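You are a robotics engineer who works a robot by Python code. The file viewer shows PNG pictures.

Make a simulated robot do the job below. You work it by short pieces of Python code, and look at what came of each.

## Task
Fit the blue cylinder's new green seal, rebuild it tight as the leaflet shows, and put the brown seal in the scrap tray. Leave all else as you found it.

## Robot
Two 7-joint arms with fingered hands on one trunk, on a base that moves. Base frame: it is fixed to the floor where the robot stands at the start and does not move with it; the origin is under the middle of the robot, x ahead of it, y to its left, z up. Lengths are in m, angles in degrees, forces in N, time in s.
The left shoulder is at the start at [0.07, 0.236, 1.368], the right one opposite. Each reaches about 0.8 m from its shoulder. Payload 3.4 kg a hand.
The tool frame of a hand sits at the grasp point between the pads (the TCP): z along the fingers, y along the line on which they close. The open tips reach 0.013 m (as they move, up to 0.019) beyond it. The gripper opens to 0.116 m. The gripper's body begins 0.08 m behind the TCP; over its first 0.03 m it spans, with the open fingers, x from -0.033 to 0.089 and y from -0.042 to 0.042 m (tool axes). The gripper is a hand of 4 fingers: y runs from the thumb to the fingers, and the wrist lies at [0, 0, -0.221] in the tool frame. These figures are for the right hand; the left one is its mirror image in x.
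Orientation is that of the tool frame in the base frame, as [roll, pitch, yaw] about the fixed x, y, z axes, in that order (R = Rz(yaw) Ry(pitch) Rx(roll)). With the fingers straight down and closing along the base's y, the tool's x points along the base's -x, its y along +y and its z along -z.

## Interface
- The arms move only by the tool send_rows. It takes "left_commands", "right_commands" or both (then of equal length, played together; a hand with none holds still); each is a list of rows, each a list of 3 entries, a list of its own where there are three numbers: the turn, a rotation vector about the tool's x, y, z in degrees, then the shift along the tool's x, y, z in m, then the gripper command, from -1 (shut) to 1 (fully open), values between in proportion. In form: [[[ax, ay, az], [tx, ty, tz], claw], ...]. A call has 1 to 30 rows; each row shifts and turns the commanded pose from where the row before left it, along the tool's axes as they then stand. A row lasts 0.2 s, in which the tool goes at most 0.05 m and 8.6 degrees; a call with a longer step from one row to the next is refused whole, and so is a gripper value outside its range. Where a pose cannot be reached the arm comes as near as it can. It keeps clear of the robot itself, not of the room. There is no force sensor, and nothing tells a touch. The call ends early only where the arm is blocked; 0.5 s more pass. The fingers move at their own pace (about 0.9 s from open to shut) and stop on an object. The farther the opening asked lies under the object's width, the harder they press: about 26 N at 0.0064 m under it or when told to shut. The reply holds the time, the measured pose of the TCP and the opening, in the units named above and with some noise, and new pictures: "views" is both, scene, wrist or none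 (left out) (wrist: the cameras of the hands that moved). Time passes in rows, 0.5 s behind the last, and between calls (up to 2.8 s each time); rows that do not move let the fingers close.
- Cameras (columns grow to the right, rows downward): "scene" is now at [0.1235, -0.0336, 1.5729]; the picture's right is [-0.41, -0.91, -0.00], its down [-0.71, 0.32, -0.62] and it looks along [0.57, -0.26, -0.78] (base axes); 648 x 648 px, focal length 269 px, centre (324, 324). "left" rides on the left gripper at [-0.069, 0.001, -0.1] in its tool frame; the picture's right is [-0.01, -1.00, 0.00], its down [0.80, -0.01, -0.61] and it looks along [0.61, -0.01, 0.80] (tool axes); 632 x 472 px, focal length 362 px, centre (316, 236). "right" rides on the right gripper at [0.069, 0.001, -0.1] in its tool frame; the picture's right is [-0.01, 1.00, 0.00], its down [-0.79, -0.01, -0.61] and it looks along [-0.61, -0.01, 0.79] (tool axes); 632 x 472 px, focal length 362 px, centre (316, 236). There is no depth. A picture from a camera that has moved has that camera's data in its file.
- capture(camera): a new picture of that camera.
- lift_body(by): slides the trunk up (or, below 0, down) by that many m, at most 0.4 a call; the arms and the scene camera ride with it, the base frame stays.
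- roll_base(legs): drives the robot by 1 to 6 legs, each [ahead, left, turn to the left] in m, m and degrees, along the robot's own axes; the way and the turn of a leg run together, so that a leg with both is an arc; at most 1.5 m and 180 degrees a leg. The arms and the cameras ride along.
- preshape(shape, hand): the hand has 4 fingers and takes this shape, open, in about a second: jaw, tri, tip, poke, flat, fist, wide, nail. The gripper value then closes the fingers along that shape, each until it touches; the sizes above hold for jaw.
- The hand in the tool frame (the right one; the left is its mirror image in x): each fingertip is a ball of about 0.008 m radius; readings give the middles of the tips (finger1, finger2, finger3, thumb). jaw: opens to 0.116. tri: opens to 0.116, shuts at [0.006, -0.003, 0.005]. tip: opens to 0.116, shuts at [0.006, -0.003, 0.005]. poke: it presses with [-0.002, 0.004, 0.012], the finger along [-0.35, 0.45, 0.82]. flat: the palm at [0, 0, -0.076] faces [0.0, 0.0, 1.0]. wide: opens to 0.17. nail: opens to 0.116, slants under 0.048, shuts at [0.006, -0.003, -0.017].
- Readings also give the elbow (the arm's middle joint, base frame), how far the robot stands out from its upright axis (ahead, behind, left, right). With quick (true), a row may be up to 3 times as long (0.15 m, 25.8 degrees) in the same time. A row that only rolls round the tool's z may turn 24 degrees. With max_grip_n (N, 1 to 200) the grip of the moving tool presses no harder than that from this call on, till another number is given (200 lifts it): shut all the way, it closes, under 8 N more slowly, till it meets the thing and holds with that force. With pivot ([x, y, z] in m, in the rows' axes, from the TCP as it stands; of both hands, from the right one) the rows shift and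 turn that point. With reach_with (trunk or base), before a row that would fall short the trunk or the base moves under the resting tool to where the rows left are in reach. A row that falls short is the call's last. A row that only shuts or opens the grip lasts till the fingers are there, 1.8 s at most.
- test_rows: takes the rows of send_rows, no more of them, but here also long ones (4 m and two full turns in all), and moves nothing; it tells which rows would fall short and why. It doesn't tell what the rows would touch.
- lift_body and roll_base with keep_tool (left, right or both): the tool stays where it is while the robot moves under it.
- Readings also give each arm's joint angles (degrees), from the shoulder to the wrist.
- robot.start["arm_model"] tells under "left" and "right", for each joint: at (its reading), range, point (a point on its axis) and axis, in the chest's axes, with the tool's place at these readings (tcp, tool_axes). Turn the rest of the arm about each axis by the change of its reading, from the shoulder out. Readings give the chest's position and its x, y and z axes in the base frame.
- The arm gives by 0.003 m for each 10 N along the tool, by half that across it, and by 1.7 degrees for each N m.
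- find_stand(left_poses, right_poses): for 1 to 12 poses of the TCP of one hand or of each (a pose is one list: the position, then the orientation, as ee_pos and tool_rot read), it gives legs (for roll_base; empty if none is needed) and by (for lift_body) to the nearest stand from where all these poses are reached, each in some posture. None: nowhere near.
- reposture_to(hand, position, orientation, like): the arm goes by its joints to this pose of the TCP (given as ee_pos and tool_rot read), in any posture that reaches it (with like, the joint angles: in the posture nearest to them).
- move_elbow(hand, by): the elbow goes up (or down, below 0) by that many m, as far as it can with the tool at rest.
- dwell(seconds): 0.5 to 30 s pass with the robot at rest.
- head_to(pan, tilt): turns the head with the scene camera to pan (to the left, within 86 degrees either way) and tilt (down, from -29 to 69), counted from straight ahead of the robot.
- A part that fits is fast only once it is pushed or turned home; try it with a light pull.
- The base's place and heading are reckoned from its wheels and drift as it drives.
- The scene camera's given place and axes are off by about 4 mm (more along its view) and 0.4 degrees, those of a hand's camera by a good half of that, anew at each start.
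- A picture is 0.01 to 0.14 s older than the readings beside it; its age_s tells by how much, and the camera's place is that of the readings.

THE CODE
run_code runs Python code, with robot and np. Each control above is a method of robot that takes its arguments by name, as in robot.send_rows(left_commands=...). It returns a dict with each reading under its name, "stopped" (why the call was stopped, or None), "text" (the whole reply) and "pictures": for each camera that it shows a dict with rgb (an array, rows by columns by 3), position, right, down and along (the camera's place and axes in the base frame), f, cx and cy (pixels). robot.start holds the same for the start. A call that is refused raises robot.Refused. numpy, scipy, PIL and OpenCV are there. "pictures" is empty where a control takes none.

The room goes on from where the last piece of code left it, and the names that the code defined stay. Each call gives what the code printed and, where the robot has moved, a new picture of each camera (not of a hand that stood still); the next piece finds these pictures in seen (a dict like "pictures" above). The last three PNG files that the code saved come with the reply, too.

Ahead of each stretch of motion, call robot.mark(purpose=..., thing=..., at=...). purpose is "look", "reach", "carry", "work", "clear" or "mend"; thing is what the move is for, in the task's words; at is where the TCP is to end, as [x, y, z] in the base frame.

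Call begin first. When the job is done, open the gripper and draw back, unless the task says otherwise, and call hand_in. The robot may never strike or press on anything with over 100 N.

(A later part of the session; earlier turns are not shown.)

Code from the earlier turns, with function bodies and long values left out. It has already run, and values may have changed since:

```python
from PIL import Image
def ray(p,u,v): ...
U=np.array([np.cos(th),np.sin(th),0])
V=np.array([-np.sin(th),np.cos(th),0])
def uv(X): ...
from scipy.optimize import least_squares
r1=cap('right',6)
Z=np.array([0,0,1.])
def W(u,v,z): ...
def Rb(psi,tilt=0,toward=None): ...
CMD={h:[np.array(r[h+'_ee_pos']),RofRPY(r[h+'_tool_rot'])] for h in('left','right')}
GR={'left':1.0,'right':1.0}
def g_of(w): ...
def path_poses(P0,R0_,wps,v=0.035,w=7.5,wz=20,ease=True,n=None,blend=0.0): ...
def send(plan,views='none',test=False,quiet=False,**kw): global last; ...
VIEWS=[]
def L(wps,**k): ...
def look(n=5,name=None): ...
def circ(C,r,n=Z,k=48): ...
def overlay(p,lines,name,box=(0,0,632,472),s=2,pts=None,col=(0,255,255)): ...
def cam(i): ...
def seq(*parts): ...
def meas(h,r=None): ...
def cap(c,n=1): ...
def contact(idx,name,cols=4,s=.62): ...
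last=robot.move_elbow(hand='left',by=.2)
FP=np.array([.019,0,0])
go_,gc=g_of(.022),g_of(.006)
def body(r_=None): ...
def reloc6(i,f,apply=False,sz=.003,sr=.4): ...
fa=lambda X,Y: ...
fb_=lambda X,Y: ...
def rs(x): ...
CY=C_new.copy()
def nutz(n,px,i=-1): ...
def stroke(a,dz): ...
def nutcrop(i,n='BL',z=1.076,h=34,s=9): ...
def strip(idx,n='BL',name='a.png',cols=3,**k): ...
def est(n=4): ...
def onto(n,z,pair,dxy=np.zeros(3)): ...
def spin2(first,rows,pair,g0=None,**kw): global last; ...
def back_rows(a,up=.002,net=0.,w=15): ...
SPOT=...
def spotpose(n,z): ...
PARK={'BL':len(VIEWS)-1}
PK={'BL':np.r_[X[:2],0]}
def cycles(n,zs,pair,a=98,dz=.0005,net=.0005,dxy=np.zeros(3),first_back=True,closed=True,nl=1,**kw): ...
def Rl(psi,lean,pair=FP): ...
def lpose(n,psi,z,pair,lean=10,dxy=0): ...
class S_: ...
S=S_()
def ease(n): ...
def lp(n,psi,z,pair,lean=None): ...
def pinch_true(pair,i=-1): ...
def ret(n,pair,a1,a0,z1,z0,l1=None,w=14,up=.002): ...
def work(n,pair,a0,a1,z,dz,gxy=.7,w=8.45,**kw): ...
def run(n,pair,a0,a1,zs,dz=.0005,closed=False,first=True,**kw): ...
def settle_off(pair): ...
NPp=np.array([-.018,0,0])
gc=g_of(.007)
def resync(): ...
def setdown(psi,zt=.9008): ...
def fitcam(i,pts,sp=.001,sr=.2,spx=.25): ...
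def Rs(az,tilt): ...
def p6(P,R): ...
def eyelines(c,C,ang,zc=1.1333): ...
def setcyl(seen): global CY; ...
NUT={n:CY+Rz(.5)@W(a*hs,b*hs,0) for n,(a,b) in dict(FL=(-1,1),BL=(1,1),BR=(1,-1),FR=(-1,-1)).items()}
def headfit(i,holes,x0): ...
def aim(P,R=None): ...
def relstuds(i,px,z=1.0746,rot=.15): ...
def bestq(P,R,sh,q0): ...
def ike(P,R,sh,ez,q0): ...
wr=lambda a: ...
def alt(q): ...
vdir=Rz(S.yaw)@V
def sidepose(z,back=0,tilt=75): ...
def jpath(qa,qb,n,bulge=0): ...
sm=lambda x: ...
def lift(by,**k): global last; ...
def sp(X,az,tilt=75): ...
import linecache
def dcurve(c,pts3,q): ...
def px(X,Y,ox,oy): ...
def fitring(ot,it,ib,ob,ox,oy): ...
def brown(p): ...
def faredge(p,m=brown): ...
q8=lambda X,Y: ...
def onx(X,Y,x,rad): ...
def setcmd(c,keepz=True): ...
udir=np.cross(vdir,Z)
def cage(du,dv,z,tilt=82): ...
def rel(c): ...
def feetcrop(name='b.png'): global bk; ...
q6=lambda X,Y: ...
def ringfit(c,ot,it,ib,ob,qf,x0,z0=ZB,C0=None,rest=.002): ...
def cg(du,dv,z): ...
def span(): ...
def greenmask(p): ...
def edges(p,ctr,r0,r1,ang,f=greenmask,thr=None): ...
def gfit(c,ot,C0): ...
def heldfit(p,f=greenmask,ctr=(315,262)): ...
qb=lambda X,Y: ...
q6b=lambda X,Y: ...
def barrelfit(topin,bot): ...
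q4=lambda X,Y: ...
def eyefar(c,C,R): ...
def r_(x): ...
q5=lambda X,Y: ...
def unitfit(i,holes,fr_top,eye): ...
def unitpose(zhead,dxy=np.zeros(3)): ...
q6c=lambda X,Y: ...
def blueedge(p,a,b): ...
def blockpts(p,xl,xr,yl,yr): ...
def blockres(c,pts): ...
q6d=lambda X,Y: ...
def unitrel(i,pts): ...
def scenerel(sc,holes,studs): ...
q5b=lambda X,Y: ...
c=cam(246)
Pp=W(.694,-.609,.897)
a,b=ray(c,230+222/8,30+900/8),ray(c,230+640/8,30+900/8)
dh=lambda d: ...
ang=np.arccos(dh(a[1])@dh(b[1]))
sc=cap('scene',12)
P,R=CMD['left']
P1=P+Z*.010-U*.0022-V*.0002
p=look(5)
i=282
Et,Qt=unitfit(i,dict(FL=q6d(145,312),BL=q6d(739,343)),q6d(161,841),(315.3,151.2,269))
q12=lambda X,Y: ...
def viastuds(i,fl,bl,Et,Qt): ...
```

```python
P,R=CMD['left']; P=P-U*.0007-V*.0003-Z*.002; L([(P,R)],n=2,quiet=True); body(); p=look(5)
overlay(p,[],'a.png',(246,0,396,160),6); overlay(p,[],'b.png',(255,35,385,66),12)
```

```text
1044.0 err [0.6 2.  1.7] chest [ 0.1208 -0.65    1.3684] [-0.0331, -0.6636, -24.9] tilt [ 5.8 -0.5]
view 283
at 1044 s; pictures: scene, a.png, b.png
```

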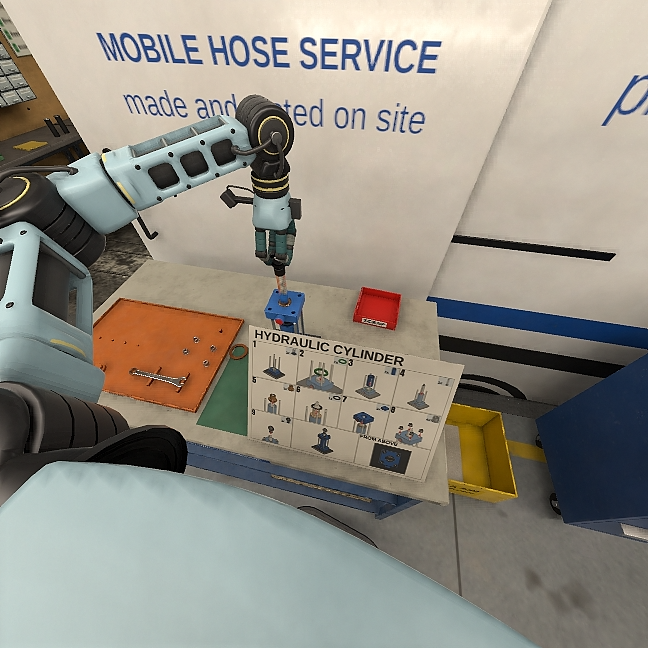

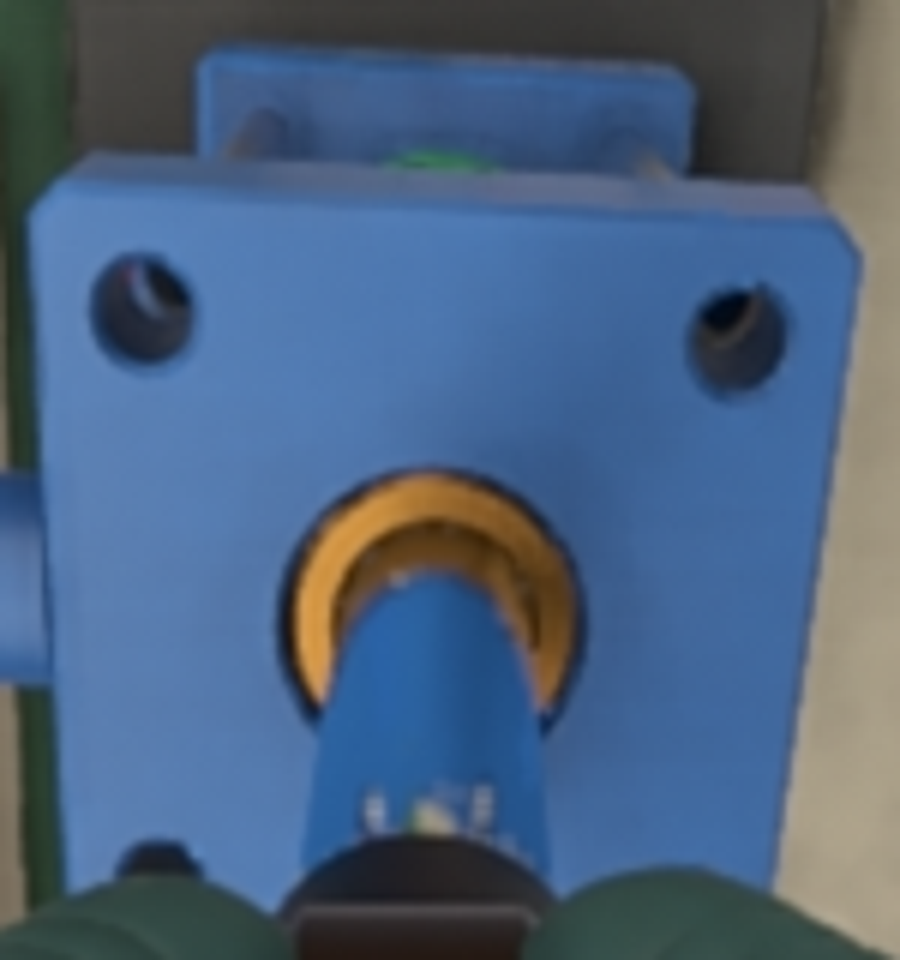

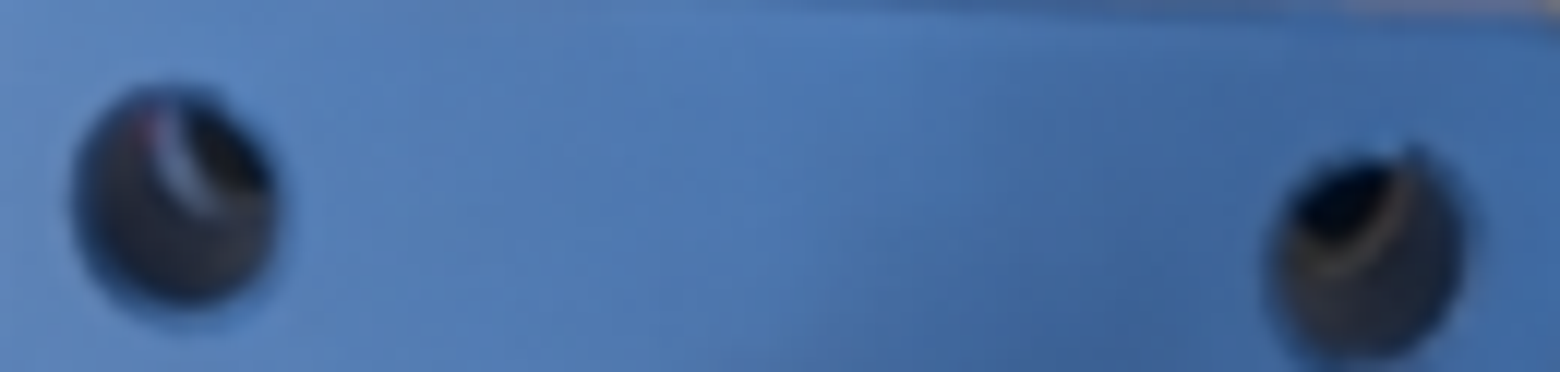

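```python
i=283; Et,Qt=unitfit(i,dict(FL=q6d(144,313),BL=q6d(738,344)),q6d(160,842),(315.3,151.2,269))
E_,ax=unitrel(i,blockpts(VIEWS[i],278.9,362,7.5,10.2))
viastuds(283,[(190,115),(207,163),(250,193)],[(1398,180),(1372,218),(1335,238)],Et,Qt)
foot=E_-ax*.196-CY; d=np.array(W(-.00085,-.00075,0))-foot*[1,1,0]; print(uv(d)*1000)
if np.linalg.norm(d)<.0012:
    P,R=CMD['left']; P=P+d*.5
    robot.mark(purpose='work',thing='piston rod with gland and head cap',at=[float(x) for x in CY+Z*1.196])
    send(seq(([(P-Z*z,R) for z in(.0005,.002,.004,.006,.008)],GR['left'])),quiet=True); body(); p=look(3); overlay(p,[],'a.png',(246,0,396,160),6)
```

```text
eye in tool [-2.4 -0.2  4.2] rot [-0.36 -0.28  0.57] [-0.2 -0.   0.2  0.  -0.  -0.1  0.1  0.  -0.2 -0.1]
-40.4 40.6 [39.9 39.9 39.9 39.6 39.7 39.9]
shift [-0.3 -0.9 -0. ]
eye [  -1.8    0.4 1227.6] head top [  -1.2   -0.4 1099.3] head bottom [  -1.    -0.6 1075.3] foot [  -0.8   -0.9 1031.6]
283 r 0.0032 [ 0.1  0.1 -0.5 -0.2  0.4  0.2 -0.1] head bottom [  -1.1   -0.7 1075.3] foot [  -0.8   -1.  1031.6]
[-0.0262  0.1126  0.    ]
1045.2 err [-1.1  1.6  1.9] chest [ 0.121  -0.6499  1.3684] [-0.0331, -0.6636, -24.9] tilt [ 6.  -0.5]
view 284
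at 1045 s; pictures: scene, left, a.png
```

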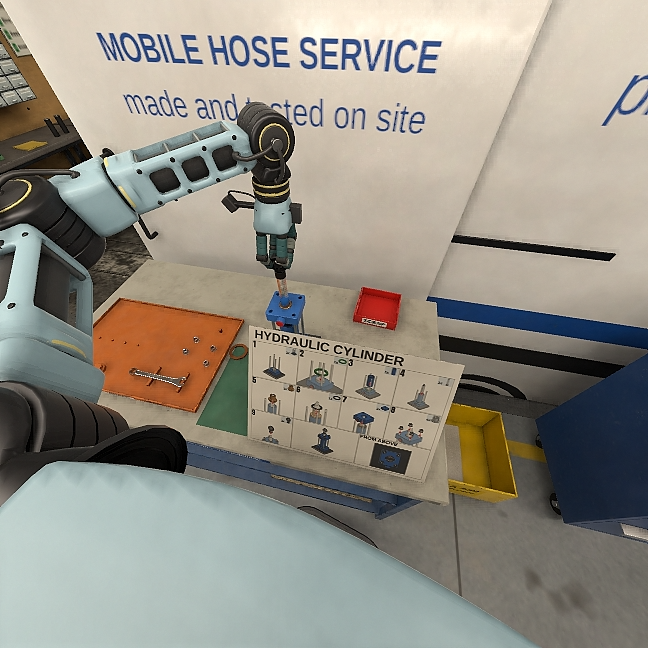

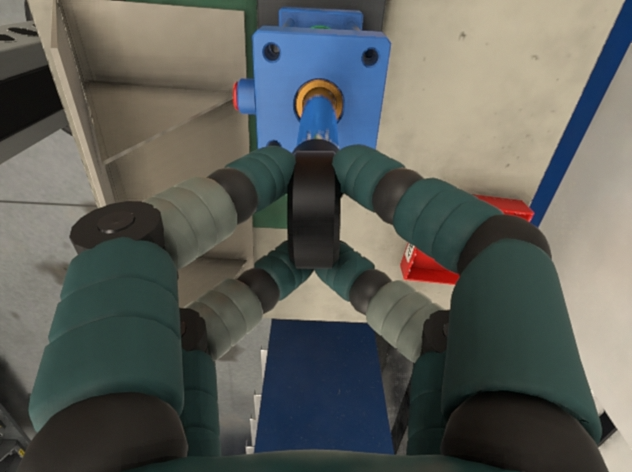

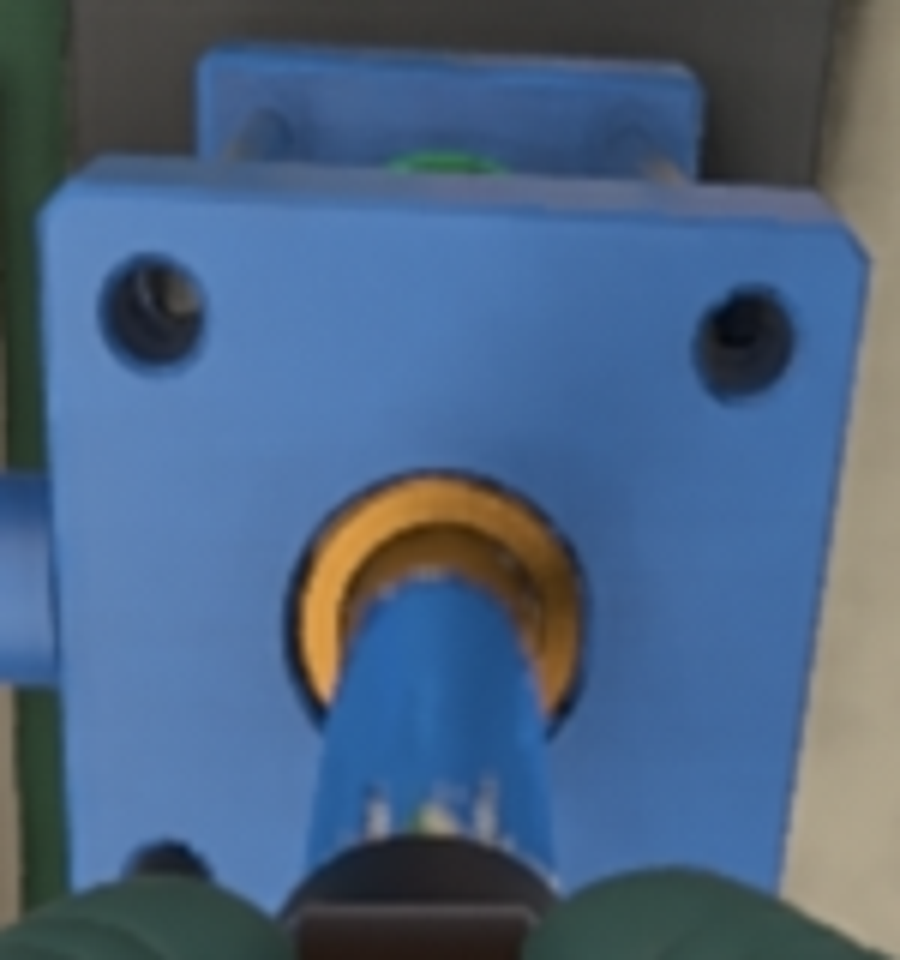

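```python
P,R=CMD['left']; P=P+U*.0026-V*.0003; i0=len(VIEWS)
for dz,n in((.014,5),(.012,4),(.010,3)):
    P=P-Z*dz; L([(P,R)],n=n,quiet=True); body(); look(2); print(uv(meas('left')[0]))
    if np.array(last['chest axes'])[2,0]<.0045 or meas('left')[0][2]-P[2]>.0045: break
Image.fromarray(np.hstack([overlay(VIEWS[k],[],None,(246,0,396,160),4) for k in range(i0,len(VIEWS))])).save('a.png')
```

```text
1046.7 err [-2.6  1.2  1.4] chest [ 0.1227 -0.6501  1.3676] [-0.0332, -0.6636, -24.9] tilt [ 5.7 -0.5]
view 285
[ 0.6702 -0.4585  1.209 ]
1047.8 err [-1.8  1.3  1.9] chest [ 0.1228 -0.65    1.3676] [-0.0331, -0.6636, -24.9] tilt [ 5.8 -0.4]
view 286
[ 0.671  -0.4584  1.1975]
1048.9 err [-1.9  0.8  6.1] chest [ 0.1213 -0.6516  1.3676] [-0.0331, -0.6636, -24.9] tilt [ 4.1 -0.9]
view 287
[ 0.6709 -0.4589  1.1917]
at 1049 s; pictures: scene, left, a.png
```

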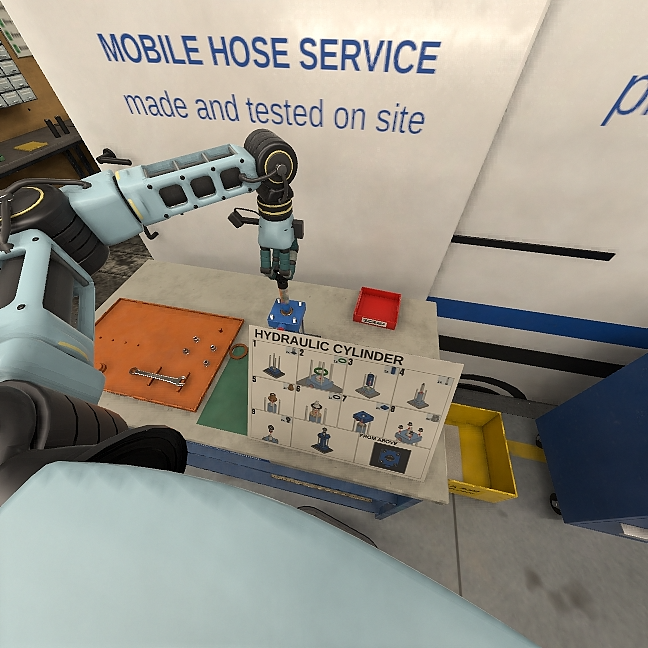

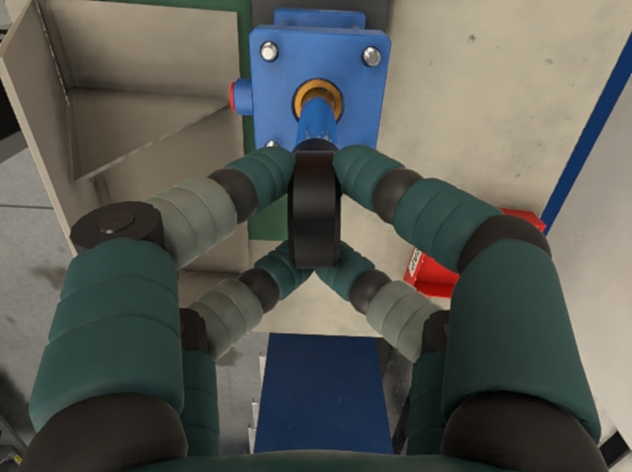

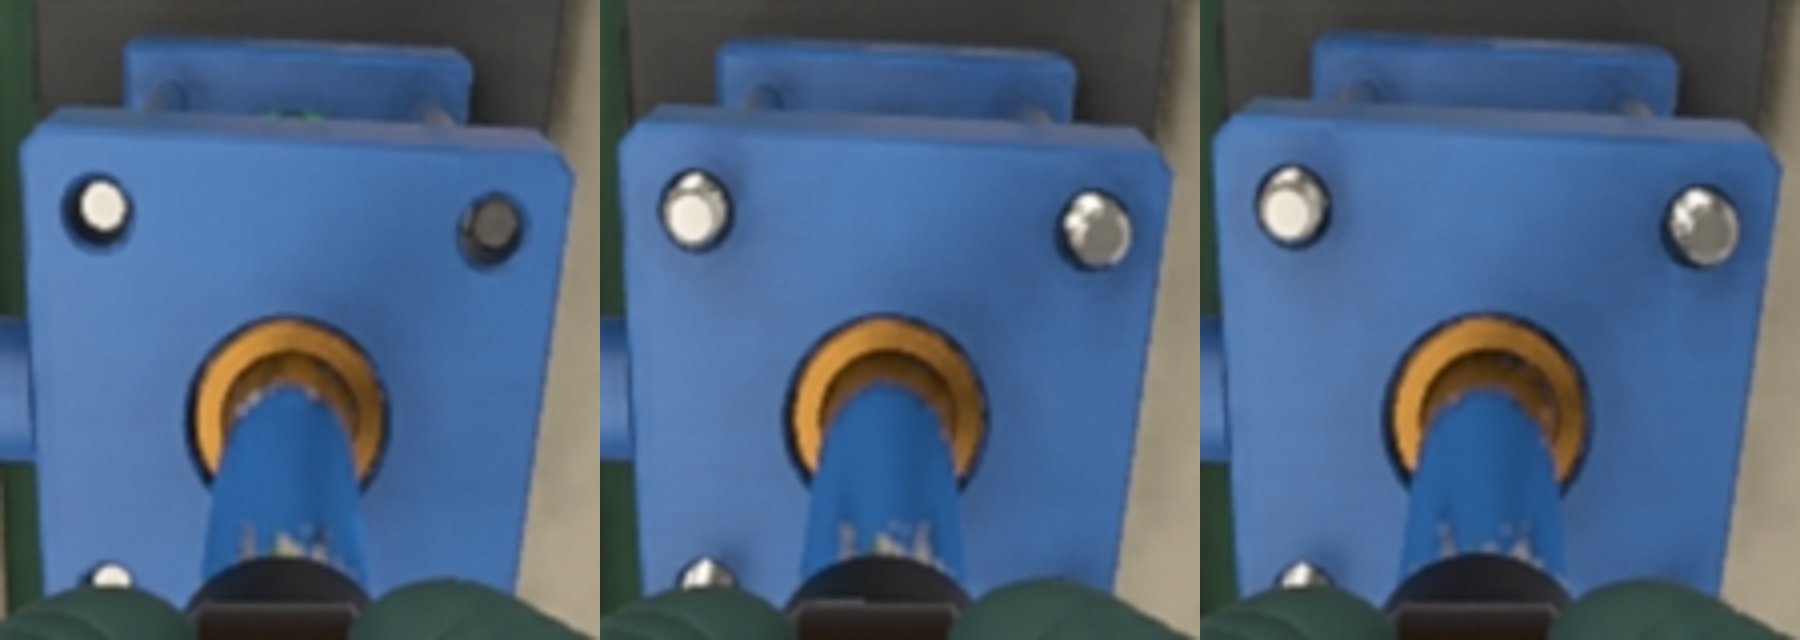

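```python
P,R=CMD['left']
robot.mark(purpose='work',thing='piston rod',at=[float(x) for x in CY+Z*1.137])
P1=P+U*.0012+V*.0003; P1[2]=1.139; L([(P1,R)],v=.011,quiet=True); body(); print(uv(meas('left')[0]))
P1=P1-Z*.008; L([(P1,R)],n=3,quiet=True); body(); print(uv(meas('left')[0])); p=look(4)
Image.fromarray(np.hstack([overlay(VIEWS[k],[],None,(206,0,426,180),4) for k in (-1,217)])).save('a.png')
sc=cap('scene',10); overlay(sc,[],'b.png',(255,275,315,340),14)
```

```text
1051.3 err [-0.1  0.4  0.9] chest [ 0.1191 -0.6508  1.3678] [-0.0331, -0.6636, -24.9] tilt [ 3.6 -0.8]
[ 0.6739 -0.459   1.1399]
1052.2 err [-3.  -1.2  7.4] chest [ 0.1163 -0.6525  1.3671] [-0.0331, -0.6636, -24.9] tilt [ 1.6 -1. ]
[ 0.671  -0.4607  1.1384]
view 288
at 1052 s; pictures: scene, left, a.png, b.png
```

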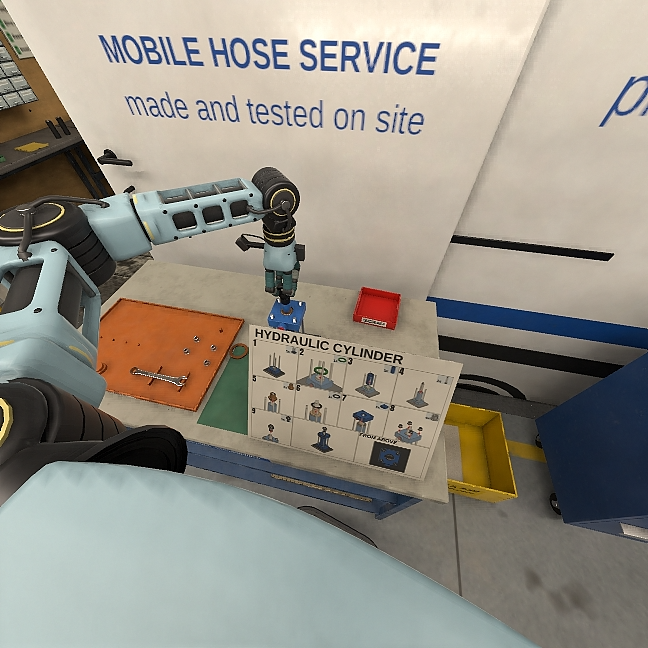

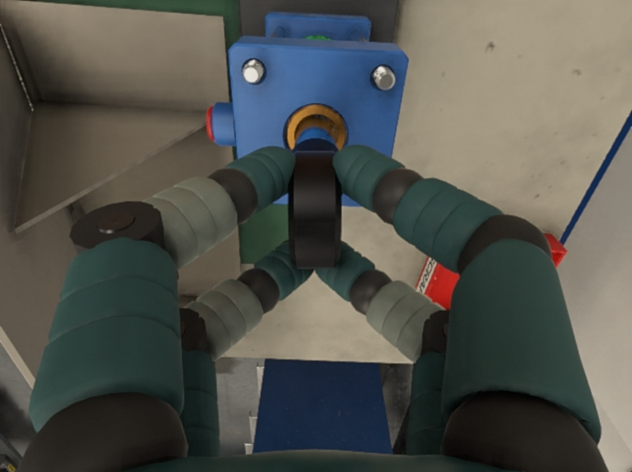

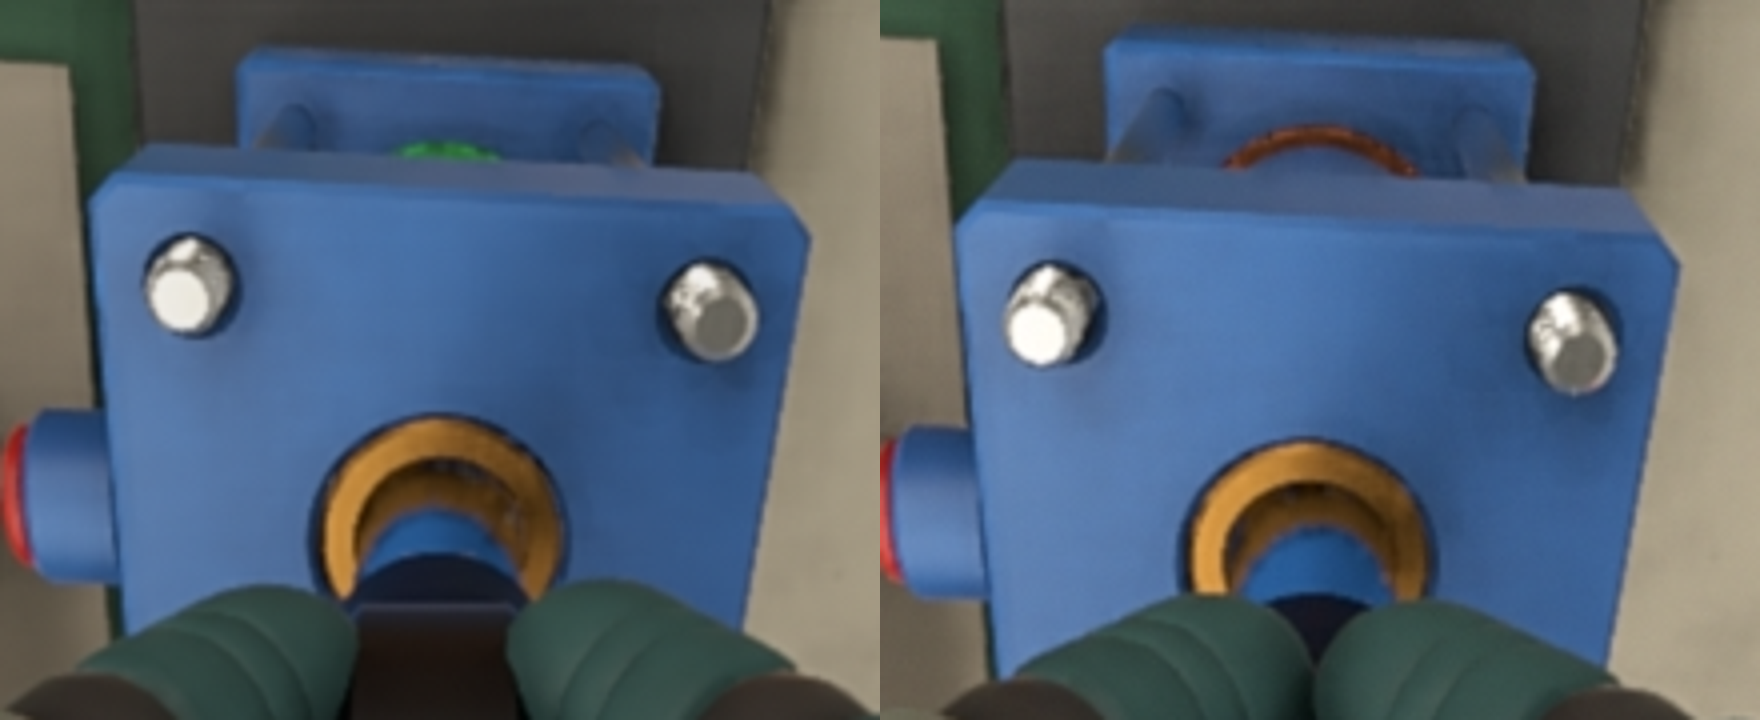

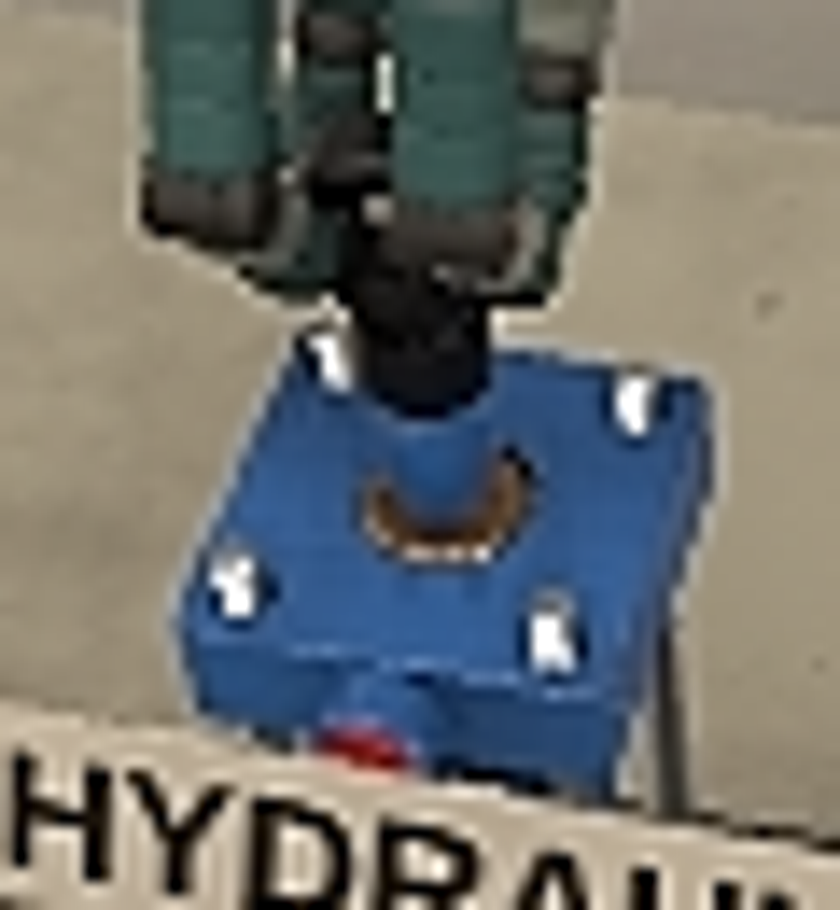

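```python
P,R=CMD['left']; P1=P+Z*.007
robot.mark(purpose='clear',thing='rod eye',at=[float(x) for x in CY+Z*1.175])
send(seq(([(P+Z*.004-U*.001,R),(P1-U*.0015+V*.001,R)],GR['left']),([(P1-U*.0015+V*.001,R)],g_of(.036)),(path_poses(P1-U*.0015+V*.001,R,[(CY+Z*1.175,Rb(97))],n=4),g_of(.036)))); p=look(5); body()
Image.fromarray(np.hstack([overlay(VIEWS[k],[],None,(226,20,406,200),5) for k in (-1,216)])).save('a.png')
```

```text
left uvz [ 0.6701 -0.455   1.1775] err mm [-1.5  1.1  2.5] rot err [-0.21 -0.08  0.33] w 0.0362 q [97.2, 60.3, -93.4, 94.7, -86.2, 92.2, 54.1] chest z 1.366 
view 289
1054.9 err [-1.5  1.1  2.5] chest [ 0.1174 -0.6521  1.366 ] [-0.0331, -0.6636, -24.9] tilt [ 2.8 -0.8]
at 1055 s; pictures: scene, left, a.png
```

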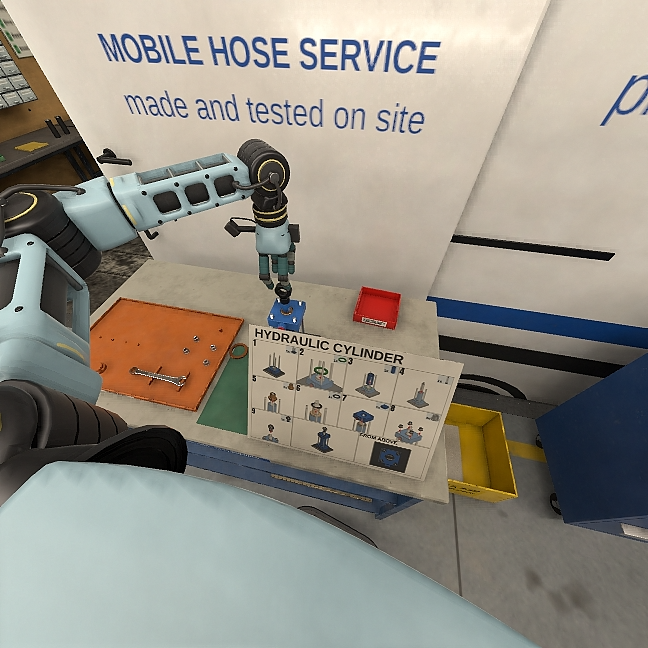

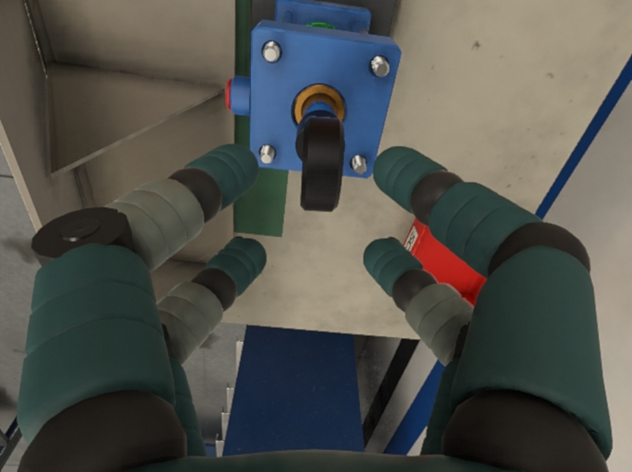

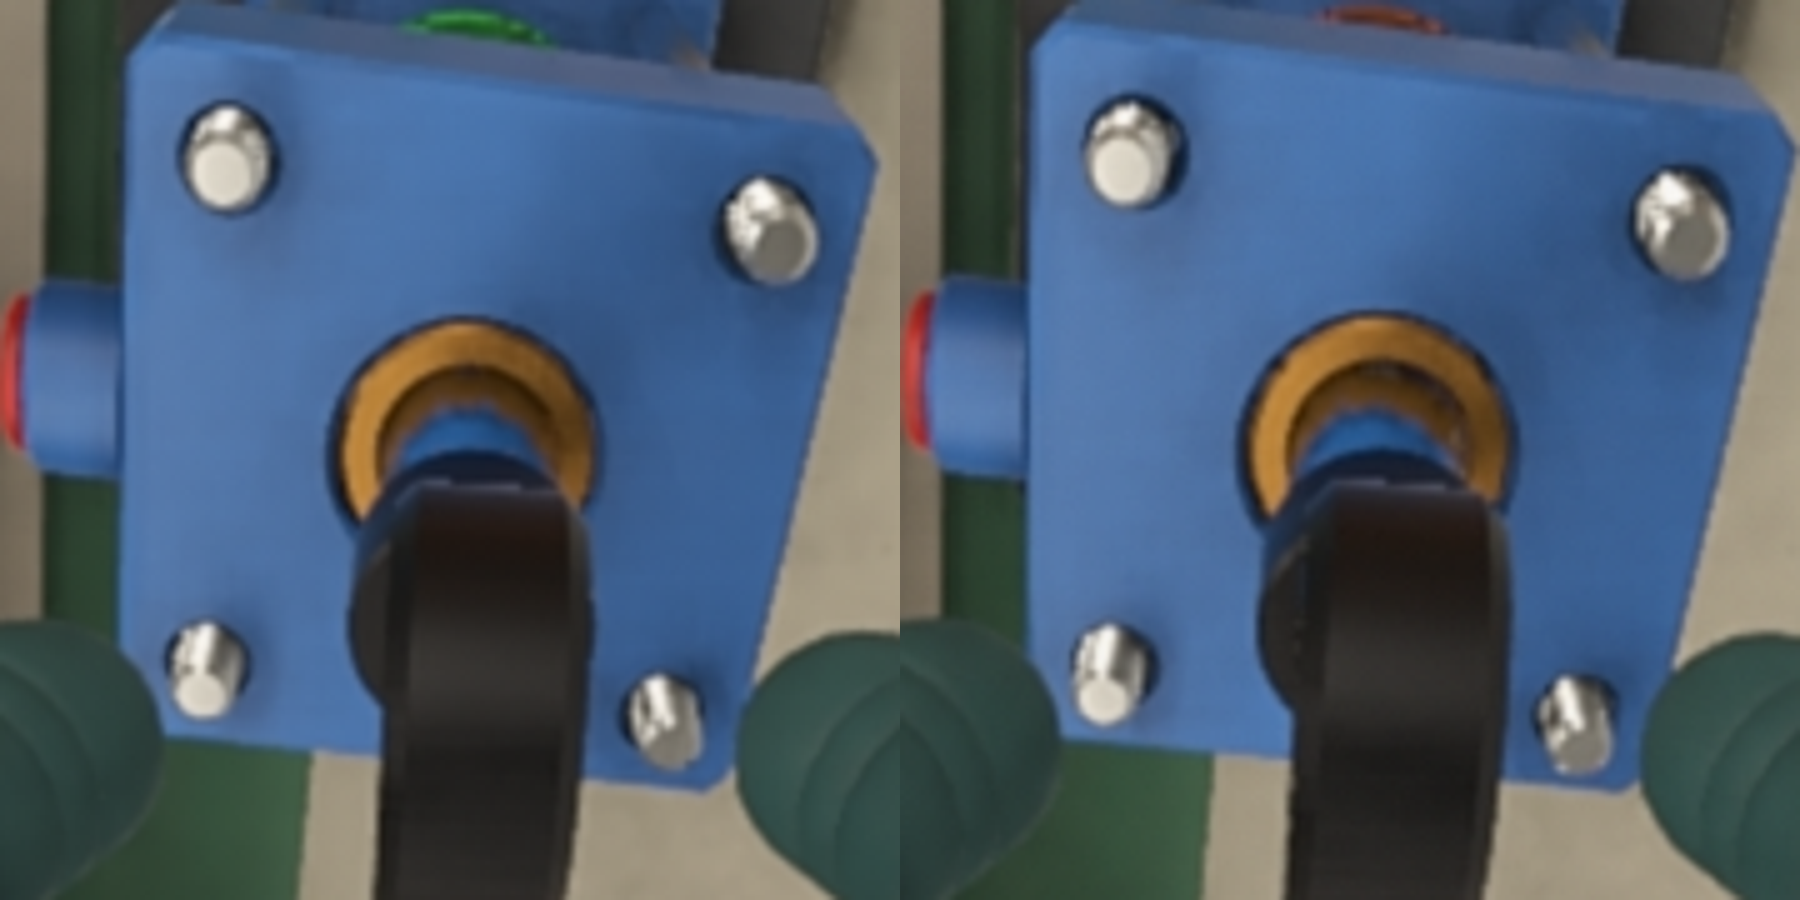

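```python
print(FP,NPp,go_,gc,S.__dict__,{n:uv(x).round(4) for n,x in PK.items()})
```

```text
[0.019 0.    0.   ] [-0.018  0.     0.   ] -0.6206896551724138 -0.8793103448275862 {'off': array([0., 0., 0.]), 'lean': 9, 'z': 1.0842999999999998, 'yaw': np.float64(0.711137120770269)} {'BL': array([ 0.5713, -0.2239,  0.    ]), 'BR': array([ 0.6229, -0.2183,  0.    ]), 'FL': array([ 0.5953, -0.1432,  0.    ]), 'FR': array([ 0.6417, -0.1501,  0.    ])}
at 1055 s; pictures: none, as the robot has not moved
```

```python
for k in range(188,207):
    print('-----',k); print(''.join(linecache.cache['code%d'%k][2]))
print(PARK,{n:(uv(s[0]).round(3),s[1],s[2]) for n,s in SPOT.items()})
contact([PARK[n] for n in('BL','BR','FL','FR')]+[212,213],'a.png',cols=3,s=.9)
```

```text
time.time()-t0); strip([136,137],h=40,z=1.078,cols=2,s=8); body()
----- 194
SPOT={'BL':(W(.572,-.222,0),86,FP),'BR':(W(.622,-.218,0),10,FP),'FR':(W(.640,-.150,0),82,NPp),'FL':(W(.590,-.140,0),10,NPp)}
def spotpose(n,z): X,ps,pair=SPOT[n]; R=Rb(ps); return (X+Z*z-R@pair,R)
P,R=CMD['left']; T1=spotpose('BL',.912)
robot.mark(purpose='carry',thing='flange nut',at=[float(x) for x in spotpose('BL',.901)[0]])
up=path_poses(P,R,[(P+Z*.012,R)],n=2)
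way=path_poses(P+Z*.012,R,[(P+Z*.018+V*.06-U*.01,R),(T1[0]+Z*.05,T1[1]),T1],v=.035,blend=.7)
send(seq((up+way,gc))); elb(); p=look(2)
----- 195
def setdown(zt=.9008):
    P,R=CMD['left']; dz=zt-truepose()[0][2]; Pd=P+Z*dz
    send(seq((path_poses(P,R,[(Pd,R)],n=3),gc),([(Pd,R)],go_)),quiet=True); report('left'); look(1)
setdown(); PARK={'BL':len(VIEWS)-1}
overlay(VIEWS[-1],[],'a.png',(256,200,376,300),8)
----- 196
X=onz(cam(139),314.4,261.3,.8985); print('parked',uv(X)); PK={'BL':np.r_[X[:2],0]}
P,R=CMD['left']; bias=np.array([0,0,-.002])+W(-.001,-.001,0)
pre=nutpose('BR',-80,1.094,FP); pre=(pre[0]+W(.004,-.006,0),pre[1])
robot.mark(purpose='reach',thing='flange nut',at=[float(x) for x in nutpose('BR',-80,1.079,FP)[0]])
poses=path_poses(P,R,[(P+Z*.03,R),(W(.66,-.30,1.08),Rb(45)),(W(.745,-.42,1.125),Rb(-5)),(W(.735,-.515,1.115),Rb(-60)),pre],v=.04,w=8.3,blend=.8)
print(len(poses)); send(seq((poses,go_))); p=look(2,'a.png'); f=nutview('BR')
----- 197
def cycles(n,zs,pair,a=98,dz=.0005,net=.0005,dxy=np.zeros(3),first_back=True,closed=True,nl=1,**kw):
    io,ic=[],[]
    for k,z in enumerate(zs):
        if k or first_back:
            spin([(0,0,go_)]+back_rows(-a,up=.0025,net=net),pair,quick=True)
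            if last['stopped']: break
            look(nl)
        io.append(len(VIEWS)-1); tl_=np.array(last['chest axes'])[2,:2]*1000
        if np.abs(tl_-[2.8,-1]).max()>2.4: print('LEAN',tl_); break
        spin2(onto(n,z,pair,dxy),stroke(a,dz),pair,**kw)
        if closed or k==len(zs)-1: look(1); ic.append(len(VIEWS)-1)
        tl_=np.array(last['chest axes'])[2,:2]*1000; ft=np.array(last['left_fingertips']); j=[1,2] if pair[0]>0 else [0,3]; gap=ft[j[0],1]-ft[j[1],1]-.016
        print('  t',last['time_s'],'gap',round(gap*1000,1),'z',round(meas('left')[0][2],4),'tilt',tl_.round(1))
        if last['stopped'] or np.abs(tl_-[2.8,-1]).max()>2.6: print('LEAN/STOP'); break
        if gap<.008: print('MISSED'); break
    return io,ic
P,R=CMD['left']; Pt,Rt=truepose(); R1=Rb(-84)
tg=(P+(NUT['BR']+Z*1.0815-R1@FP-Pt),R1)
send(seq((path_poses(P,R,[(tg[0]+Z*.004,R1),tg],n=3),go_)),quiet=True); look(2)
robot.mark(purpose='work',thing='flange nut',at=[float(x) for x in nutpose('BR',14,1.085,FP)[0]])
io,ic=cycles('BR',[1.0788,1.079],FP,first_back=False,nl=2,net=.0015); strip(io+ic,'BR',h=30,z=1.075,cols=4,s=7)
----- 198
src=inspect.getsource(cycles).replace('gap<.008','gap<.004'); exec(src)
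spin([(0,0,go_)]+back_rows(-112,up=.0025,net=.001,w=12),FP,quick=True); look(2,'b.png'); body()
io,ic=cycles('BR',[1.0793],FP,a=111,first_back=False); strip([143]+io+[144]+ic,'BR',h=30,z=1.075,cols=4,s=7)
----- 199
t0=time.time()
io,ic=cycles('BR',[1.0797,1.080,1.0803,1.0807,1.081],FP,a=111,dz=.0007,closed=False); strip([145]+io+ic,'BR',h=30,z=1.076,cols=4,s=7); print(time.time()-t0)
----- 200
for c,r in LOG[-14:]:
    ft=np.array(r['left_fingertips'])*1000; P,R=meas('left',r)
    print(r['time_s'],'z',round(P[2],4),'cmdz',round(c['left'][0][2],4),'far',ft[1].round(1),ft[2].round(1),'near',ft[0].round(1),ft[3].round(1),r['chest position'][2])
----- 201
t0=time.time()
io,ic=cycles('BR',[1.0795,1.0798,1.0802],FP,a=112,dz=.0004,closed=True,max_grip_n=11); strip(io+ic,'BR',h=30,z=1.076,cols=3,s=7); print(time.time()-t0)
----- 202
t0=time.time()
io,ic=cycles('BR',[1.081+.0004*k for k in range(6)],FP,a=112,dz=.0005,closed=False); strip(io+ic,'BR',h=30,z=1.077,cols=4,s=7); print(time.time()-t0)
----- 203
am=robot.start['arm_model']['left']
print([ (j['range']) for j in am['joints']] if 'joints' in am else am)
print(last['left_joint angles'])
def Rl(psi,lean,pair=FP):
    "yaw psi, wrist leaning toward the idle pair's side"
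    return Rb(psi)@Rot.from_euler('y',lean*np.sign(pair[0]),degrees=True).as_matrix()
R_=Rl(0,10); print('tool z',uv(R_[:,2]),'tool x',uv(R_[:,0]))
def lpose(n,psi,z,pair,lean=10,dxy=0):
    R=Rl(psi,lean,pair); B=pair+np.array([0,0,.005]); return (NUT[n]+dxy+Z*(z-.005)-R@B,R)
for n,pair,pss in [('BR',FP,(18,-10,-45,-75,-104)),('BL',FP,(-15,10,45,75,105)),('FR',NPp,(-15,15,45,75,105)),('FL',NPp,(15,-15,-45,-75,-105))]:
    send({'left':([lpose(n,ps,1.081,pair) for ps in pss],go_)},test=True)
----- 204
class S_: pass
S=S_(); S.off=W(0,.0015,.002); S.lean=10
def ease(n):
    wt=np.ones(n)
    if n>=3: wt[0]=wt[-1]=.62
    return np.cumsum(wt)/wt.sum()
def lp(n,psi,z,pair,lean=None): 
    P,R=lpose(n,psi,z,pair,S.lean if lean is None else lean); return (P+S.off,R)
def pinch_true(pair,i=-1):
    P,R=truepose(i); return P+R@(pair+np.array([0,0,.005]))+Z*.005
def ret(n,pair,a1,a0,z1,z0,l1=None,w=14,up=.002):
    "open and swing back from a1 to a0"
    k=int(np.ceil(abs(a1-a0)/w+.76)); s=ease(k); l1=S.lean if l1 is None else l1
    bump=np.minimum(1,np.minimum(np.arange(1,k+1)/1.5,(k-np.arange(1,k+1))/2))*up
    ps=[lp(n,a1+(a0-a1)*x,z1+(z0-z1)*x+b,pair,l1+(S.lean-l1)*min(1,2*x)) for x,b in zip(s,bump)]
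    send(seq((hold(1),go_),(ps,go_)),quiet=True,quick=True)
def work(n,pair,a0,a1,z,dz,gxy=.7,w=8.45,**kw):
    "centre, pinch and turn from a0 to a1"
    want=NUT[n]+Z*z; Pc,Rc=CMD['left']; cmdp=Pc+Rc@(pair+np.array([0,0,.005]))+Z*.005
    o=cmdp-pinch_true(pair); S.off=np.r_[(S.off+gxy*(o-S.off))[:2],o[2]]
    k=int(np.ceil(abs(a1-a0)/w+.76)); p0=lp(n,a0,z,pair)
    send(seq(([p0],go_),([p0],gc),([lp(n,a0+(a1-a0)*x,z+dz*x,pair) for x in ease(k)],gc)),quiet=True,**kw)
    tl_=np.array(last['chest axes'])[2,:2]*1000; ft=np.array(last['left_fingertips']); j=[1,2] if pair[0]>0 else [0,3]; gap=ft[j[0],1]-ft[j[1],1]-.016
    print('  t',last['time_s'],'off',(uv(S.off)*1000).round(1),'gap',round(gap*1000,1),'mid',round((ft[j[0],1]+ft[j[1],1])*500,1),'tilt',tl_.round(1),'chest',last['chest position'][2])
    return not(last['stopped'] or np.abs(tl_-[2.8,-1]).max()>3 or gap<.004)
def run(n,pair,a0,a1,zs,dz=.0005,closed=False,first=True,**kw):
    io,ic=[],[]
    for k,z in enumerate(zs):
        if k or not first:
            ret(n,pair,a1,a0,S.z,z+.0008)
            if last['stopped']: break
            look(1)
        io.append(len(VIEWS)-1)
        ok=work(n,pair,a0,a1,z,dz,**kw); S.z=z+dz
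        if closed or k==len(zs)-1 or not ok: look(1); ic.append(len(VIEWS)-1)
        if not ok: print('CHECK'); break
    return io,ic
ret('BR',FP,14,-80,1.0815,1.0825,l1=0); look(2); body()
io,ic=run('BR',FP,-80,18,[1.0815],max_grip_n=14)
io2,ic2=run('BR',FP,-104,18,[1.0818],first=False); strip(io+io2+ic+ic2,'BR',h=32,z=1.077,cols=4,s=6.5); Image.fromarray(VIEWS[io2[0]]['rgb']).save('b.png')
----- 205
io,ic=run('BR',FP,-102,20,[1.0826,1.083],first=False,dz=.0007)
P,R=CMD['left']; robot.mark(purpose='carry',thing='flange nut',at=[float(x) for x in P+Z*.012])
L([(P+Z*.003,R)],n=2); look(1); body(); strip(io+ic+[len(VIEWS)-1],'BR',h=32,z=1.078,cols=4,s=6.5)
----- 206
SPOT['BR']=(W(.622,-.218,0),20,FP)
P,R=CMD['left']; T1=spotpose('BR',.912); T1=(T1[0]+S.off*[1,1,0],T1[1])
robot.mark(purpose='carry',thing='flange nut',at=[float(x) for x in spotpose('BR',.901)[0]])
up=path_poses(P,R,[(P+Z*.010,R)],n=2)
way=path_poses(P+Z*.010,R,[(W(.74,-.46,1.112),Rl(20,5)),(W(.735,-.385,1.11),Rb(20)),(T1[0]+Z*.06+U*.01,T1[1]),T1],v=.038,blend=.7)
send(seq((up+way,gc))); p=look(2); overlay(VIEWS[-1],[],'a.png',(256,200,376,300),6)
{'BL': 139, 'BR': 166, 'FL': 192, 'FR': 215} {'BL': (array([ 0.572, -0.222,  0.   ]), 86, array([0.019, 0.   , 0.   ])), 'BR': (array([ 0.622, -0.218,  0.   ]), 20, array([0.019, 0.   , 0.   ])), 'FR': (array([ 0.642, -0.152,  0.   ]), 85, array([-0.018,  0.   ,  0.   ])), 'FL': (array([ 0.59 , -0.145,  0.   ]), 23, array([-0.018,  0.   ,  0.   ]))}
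at 1055 s; pictures: a.png
```

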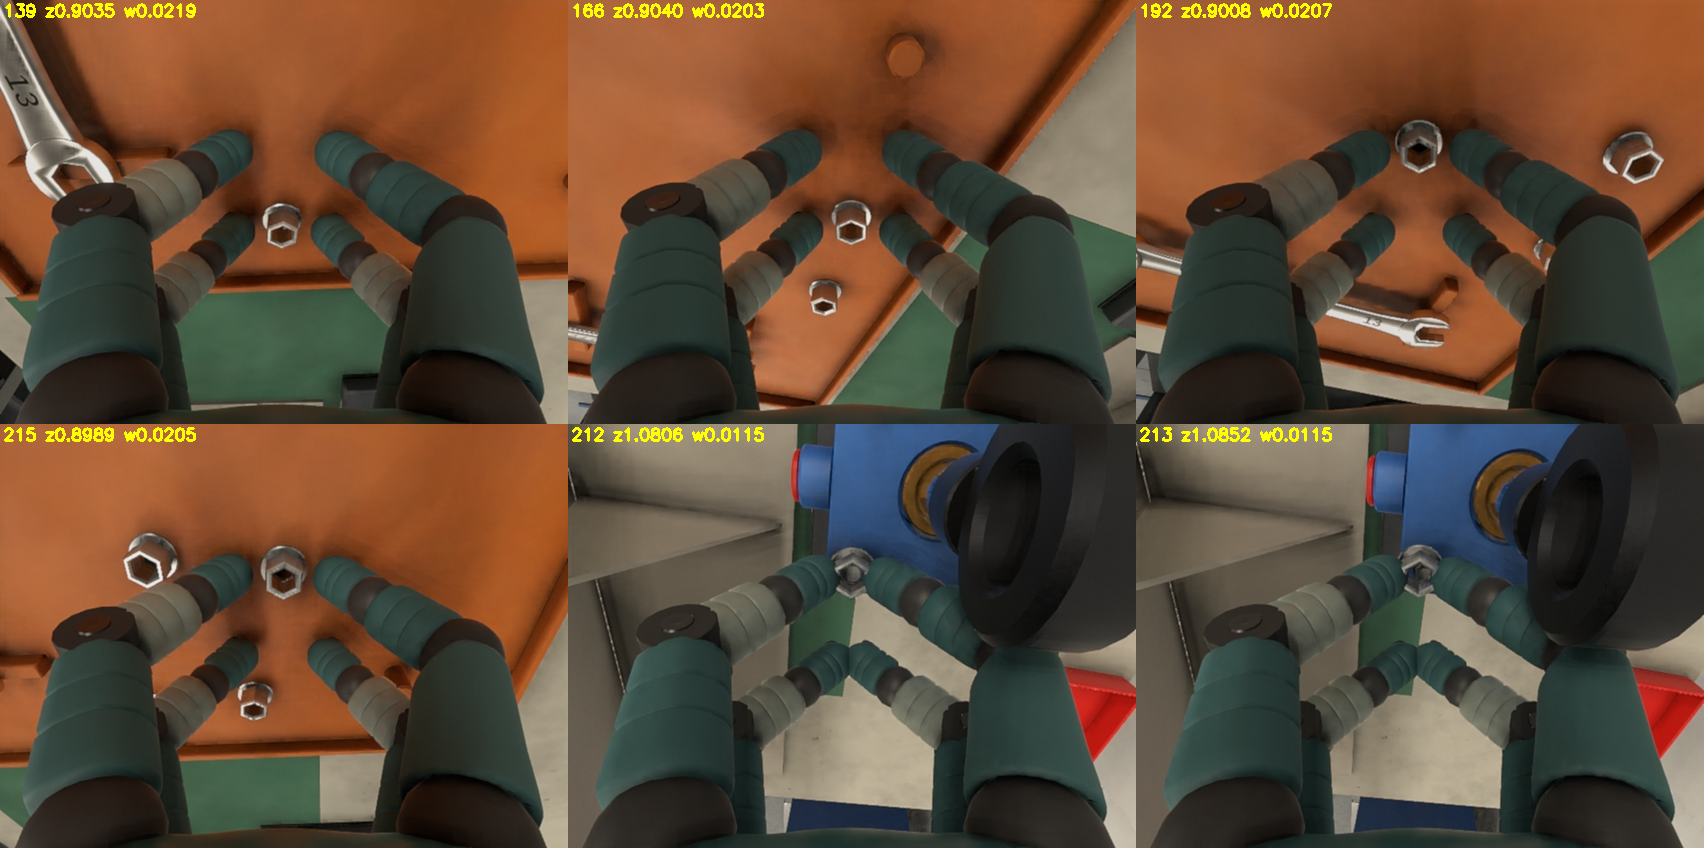

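```python
sc=cap('scene',12); overlay(sc,[],'a.png',(330,385,460,480),11)
im=Image.fromarray(r1['rgb']).rotate(180).resize((632*2,472*2),Image.LANCZOS); im.save('b.png')
```

```text
at 1055 s; pictures: a.png, b.png
```

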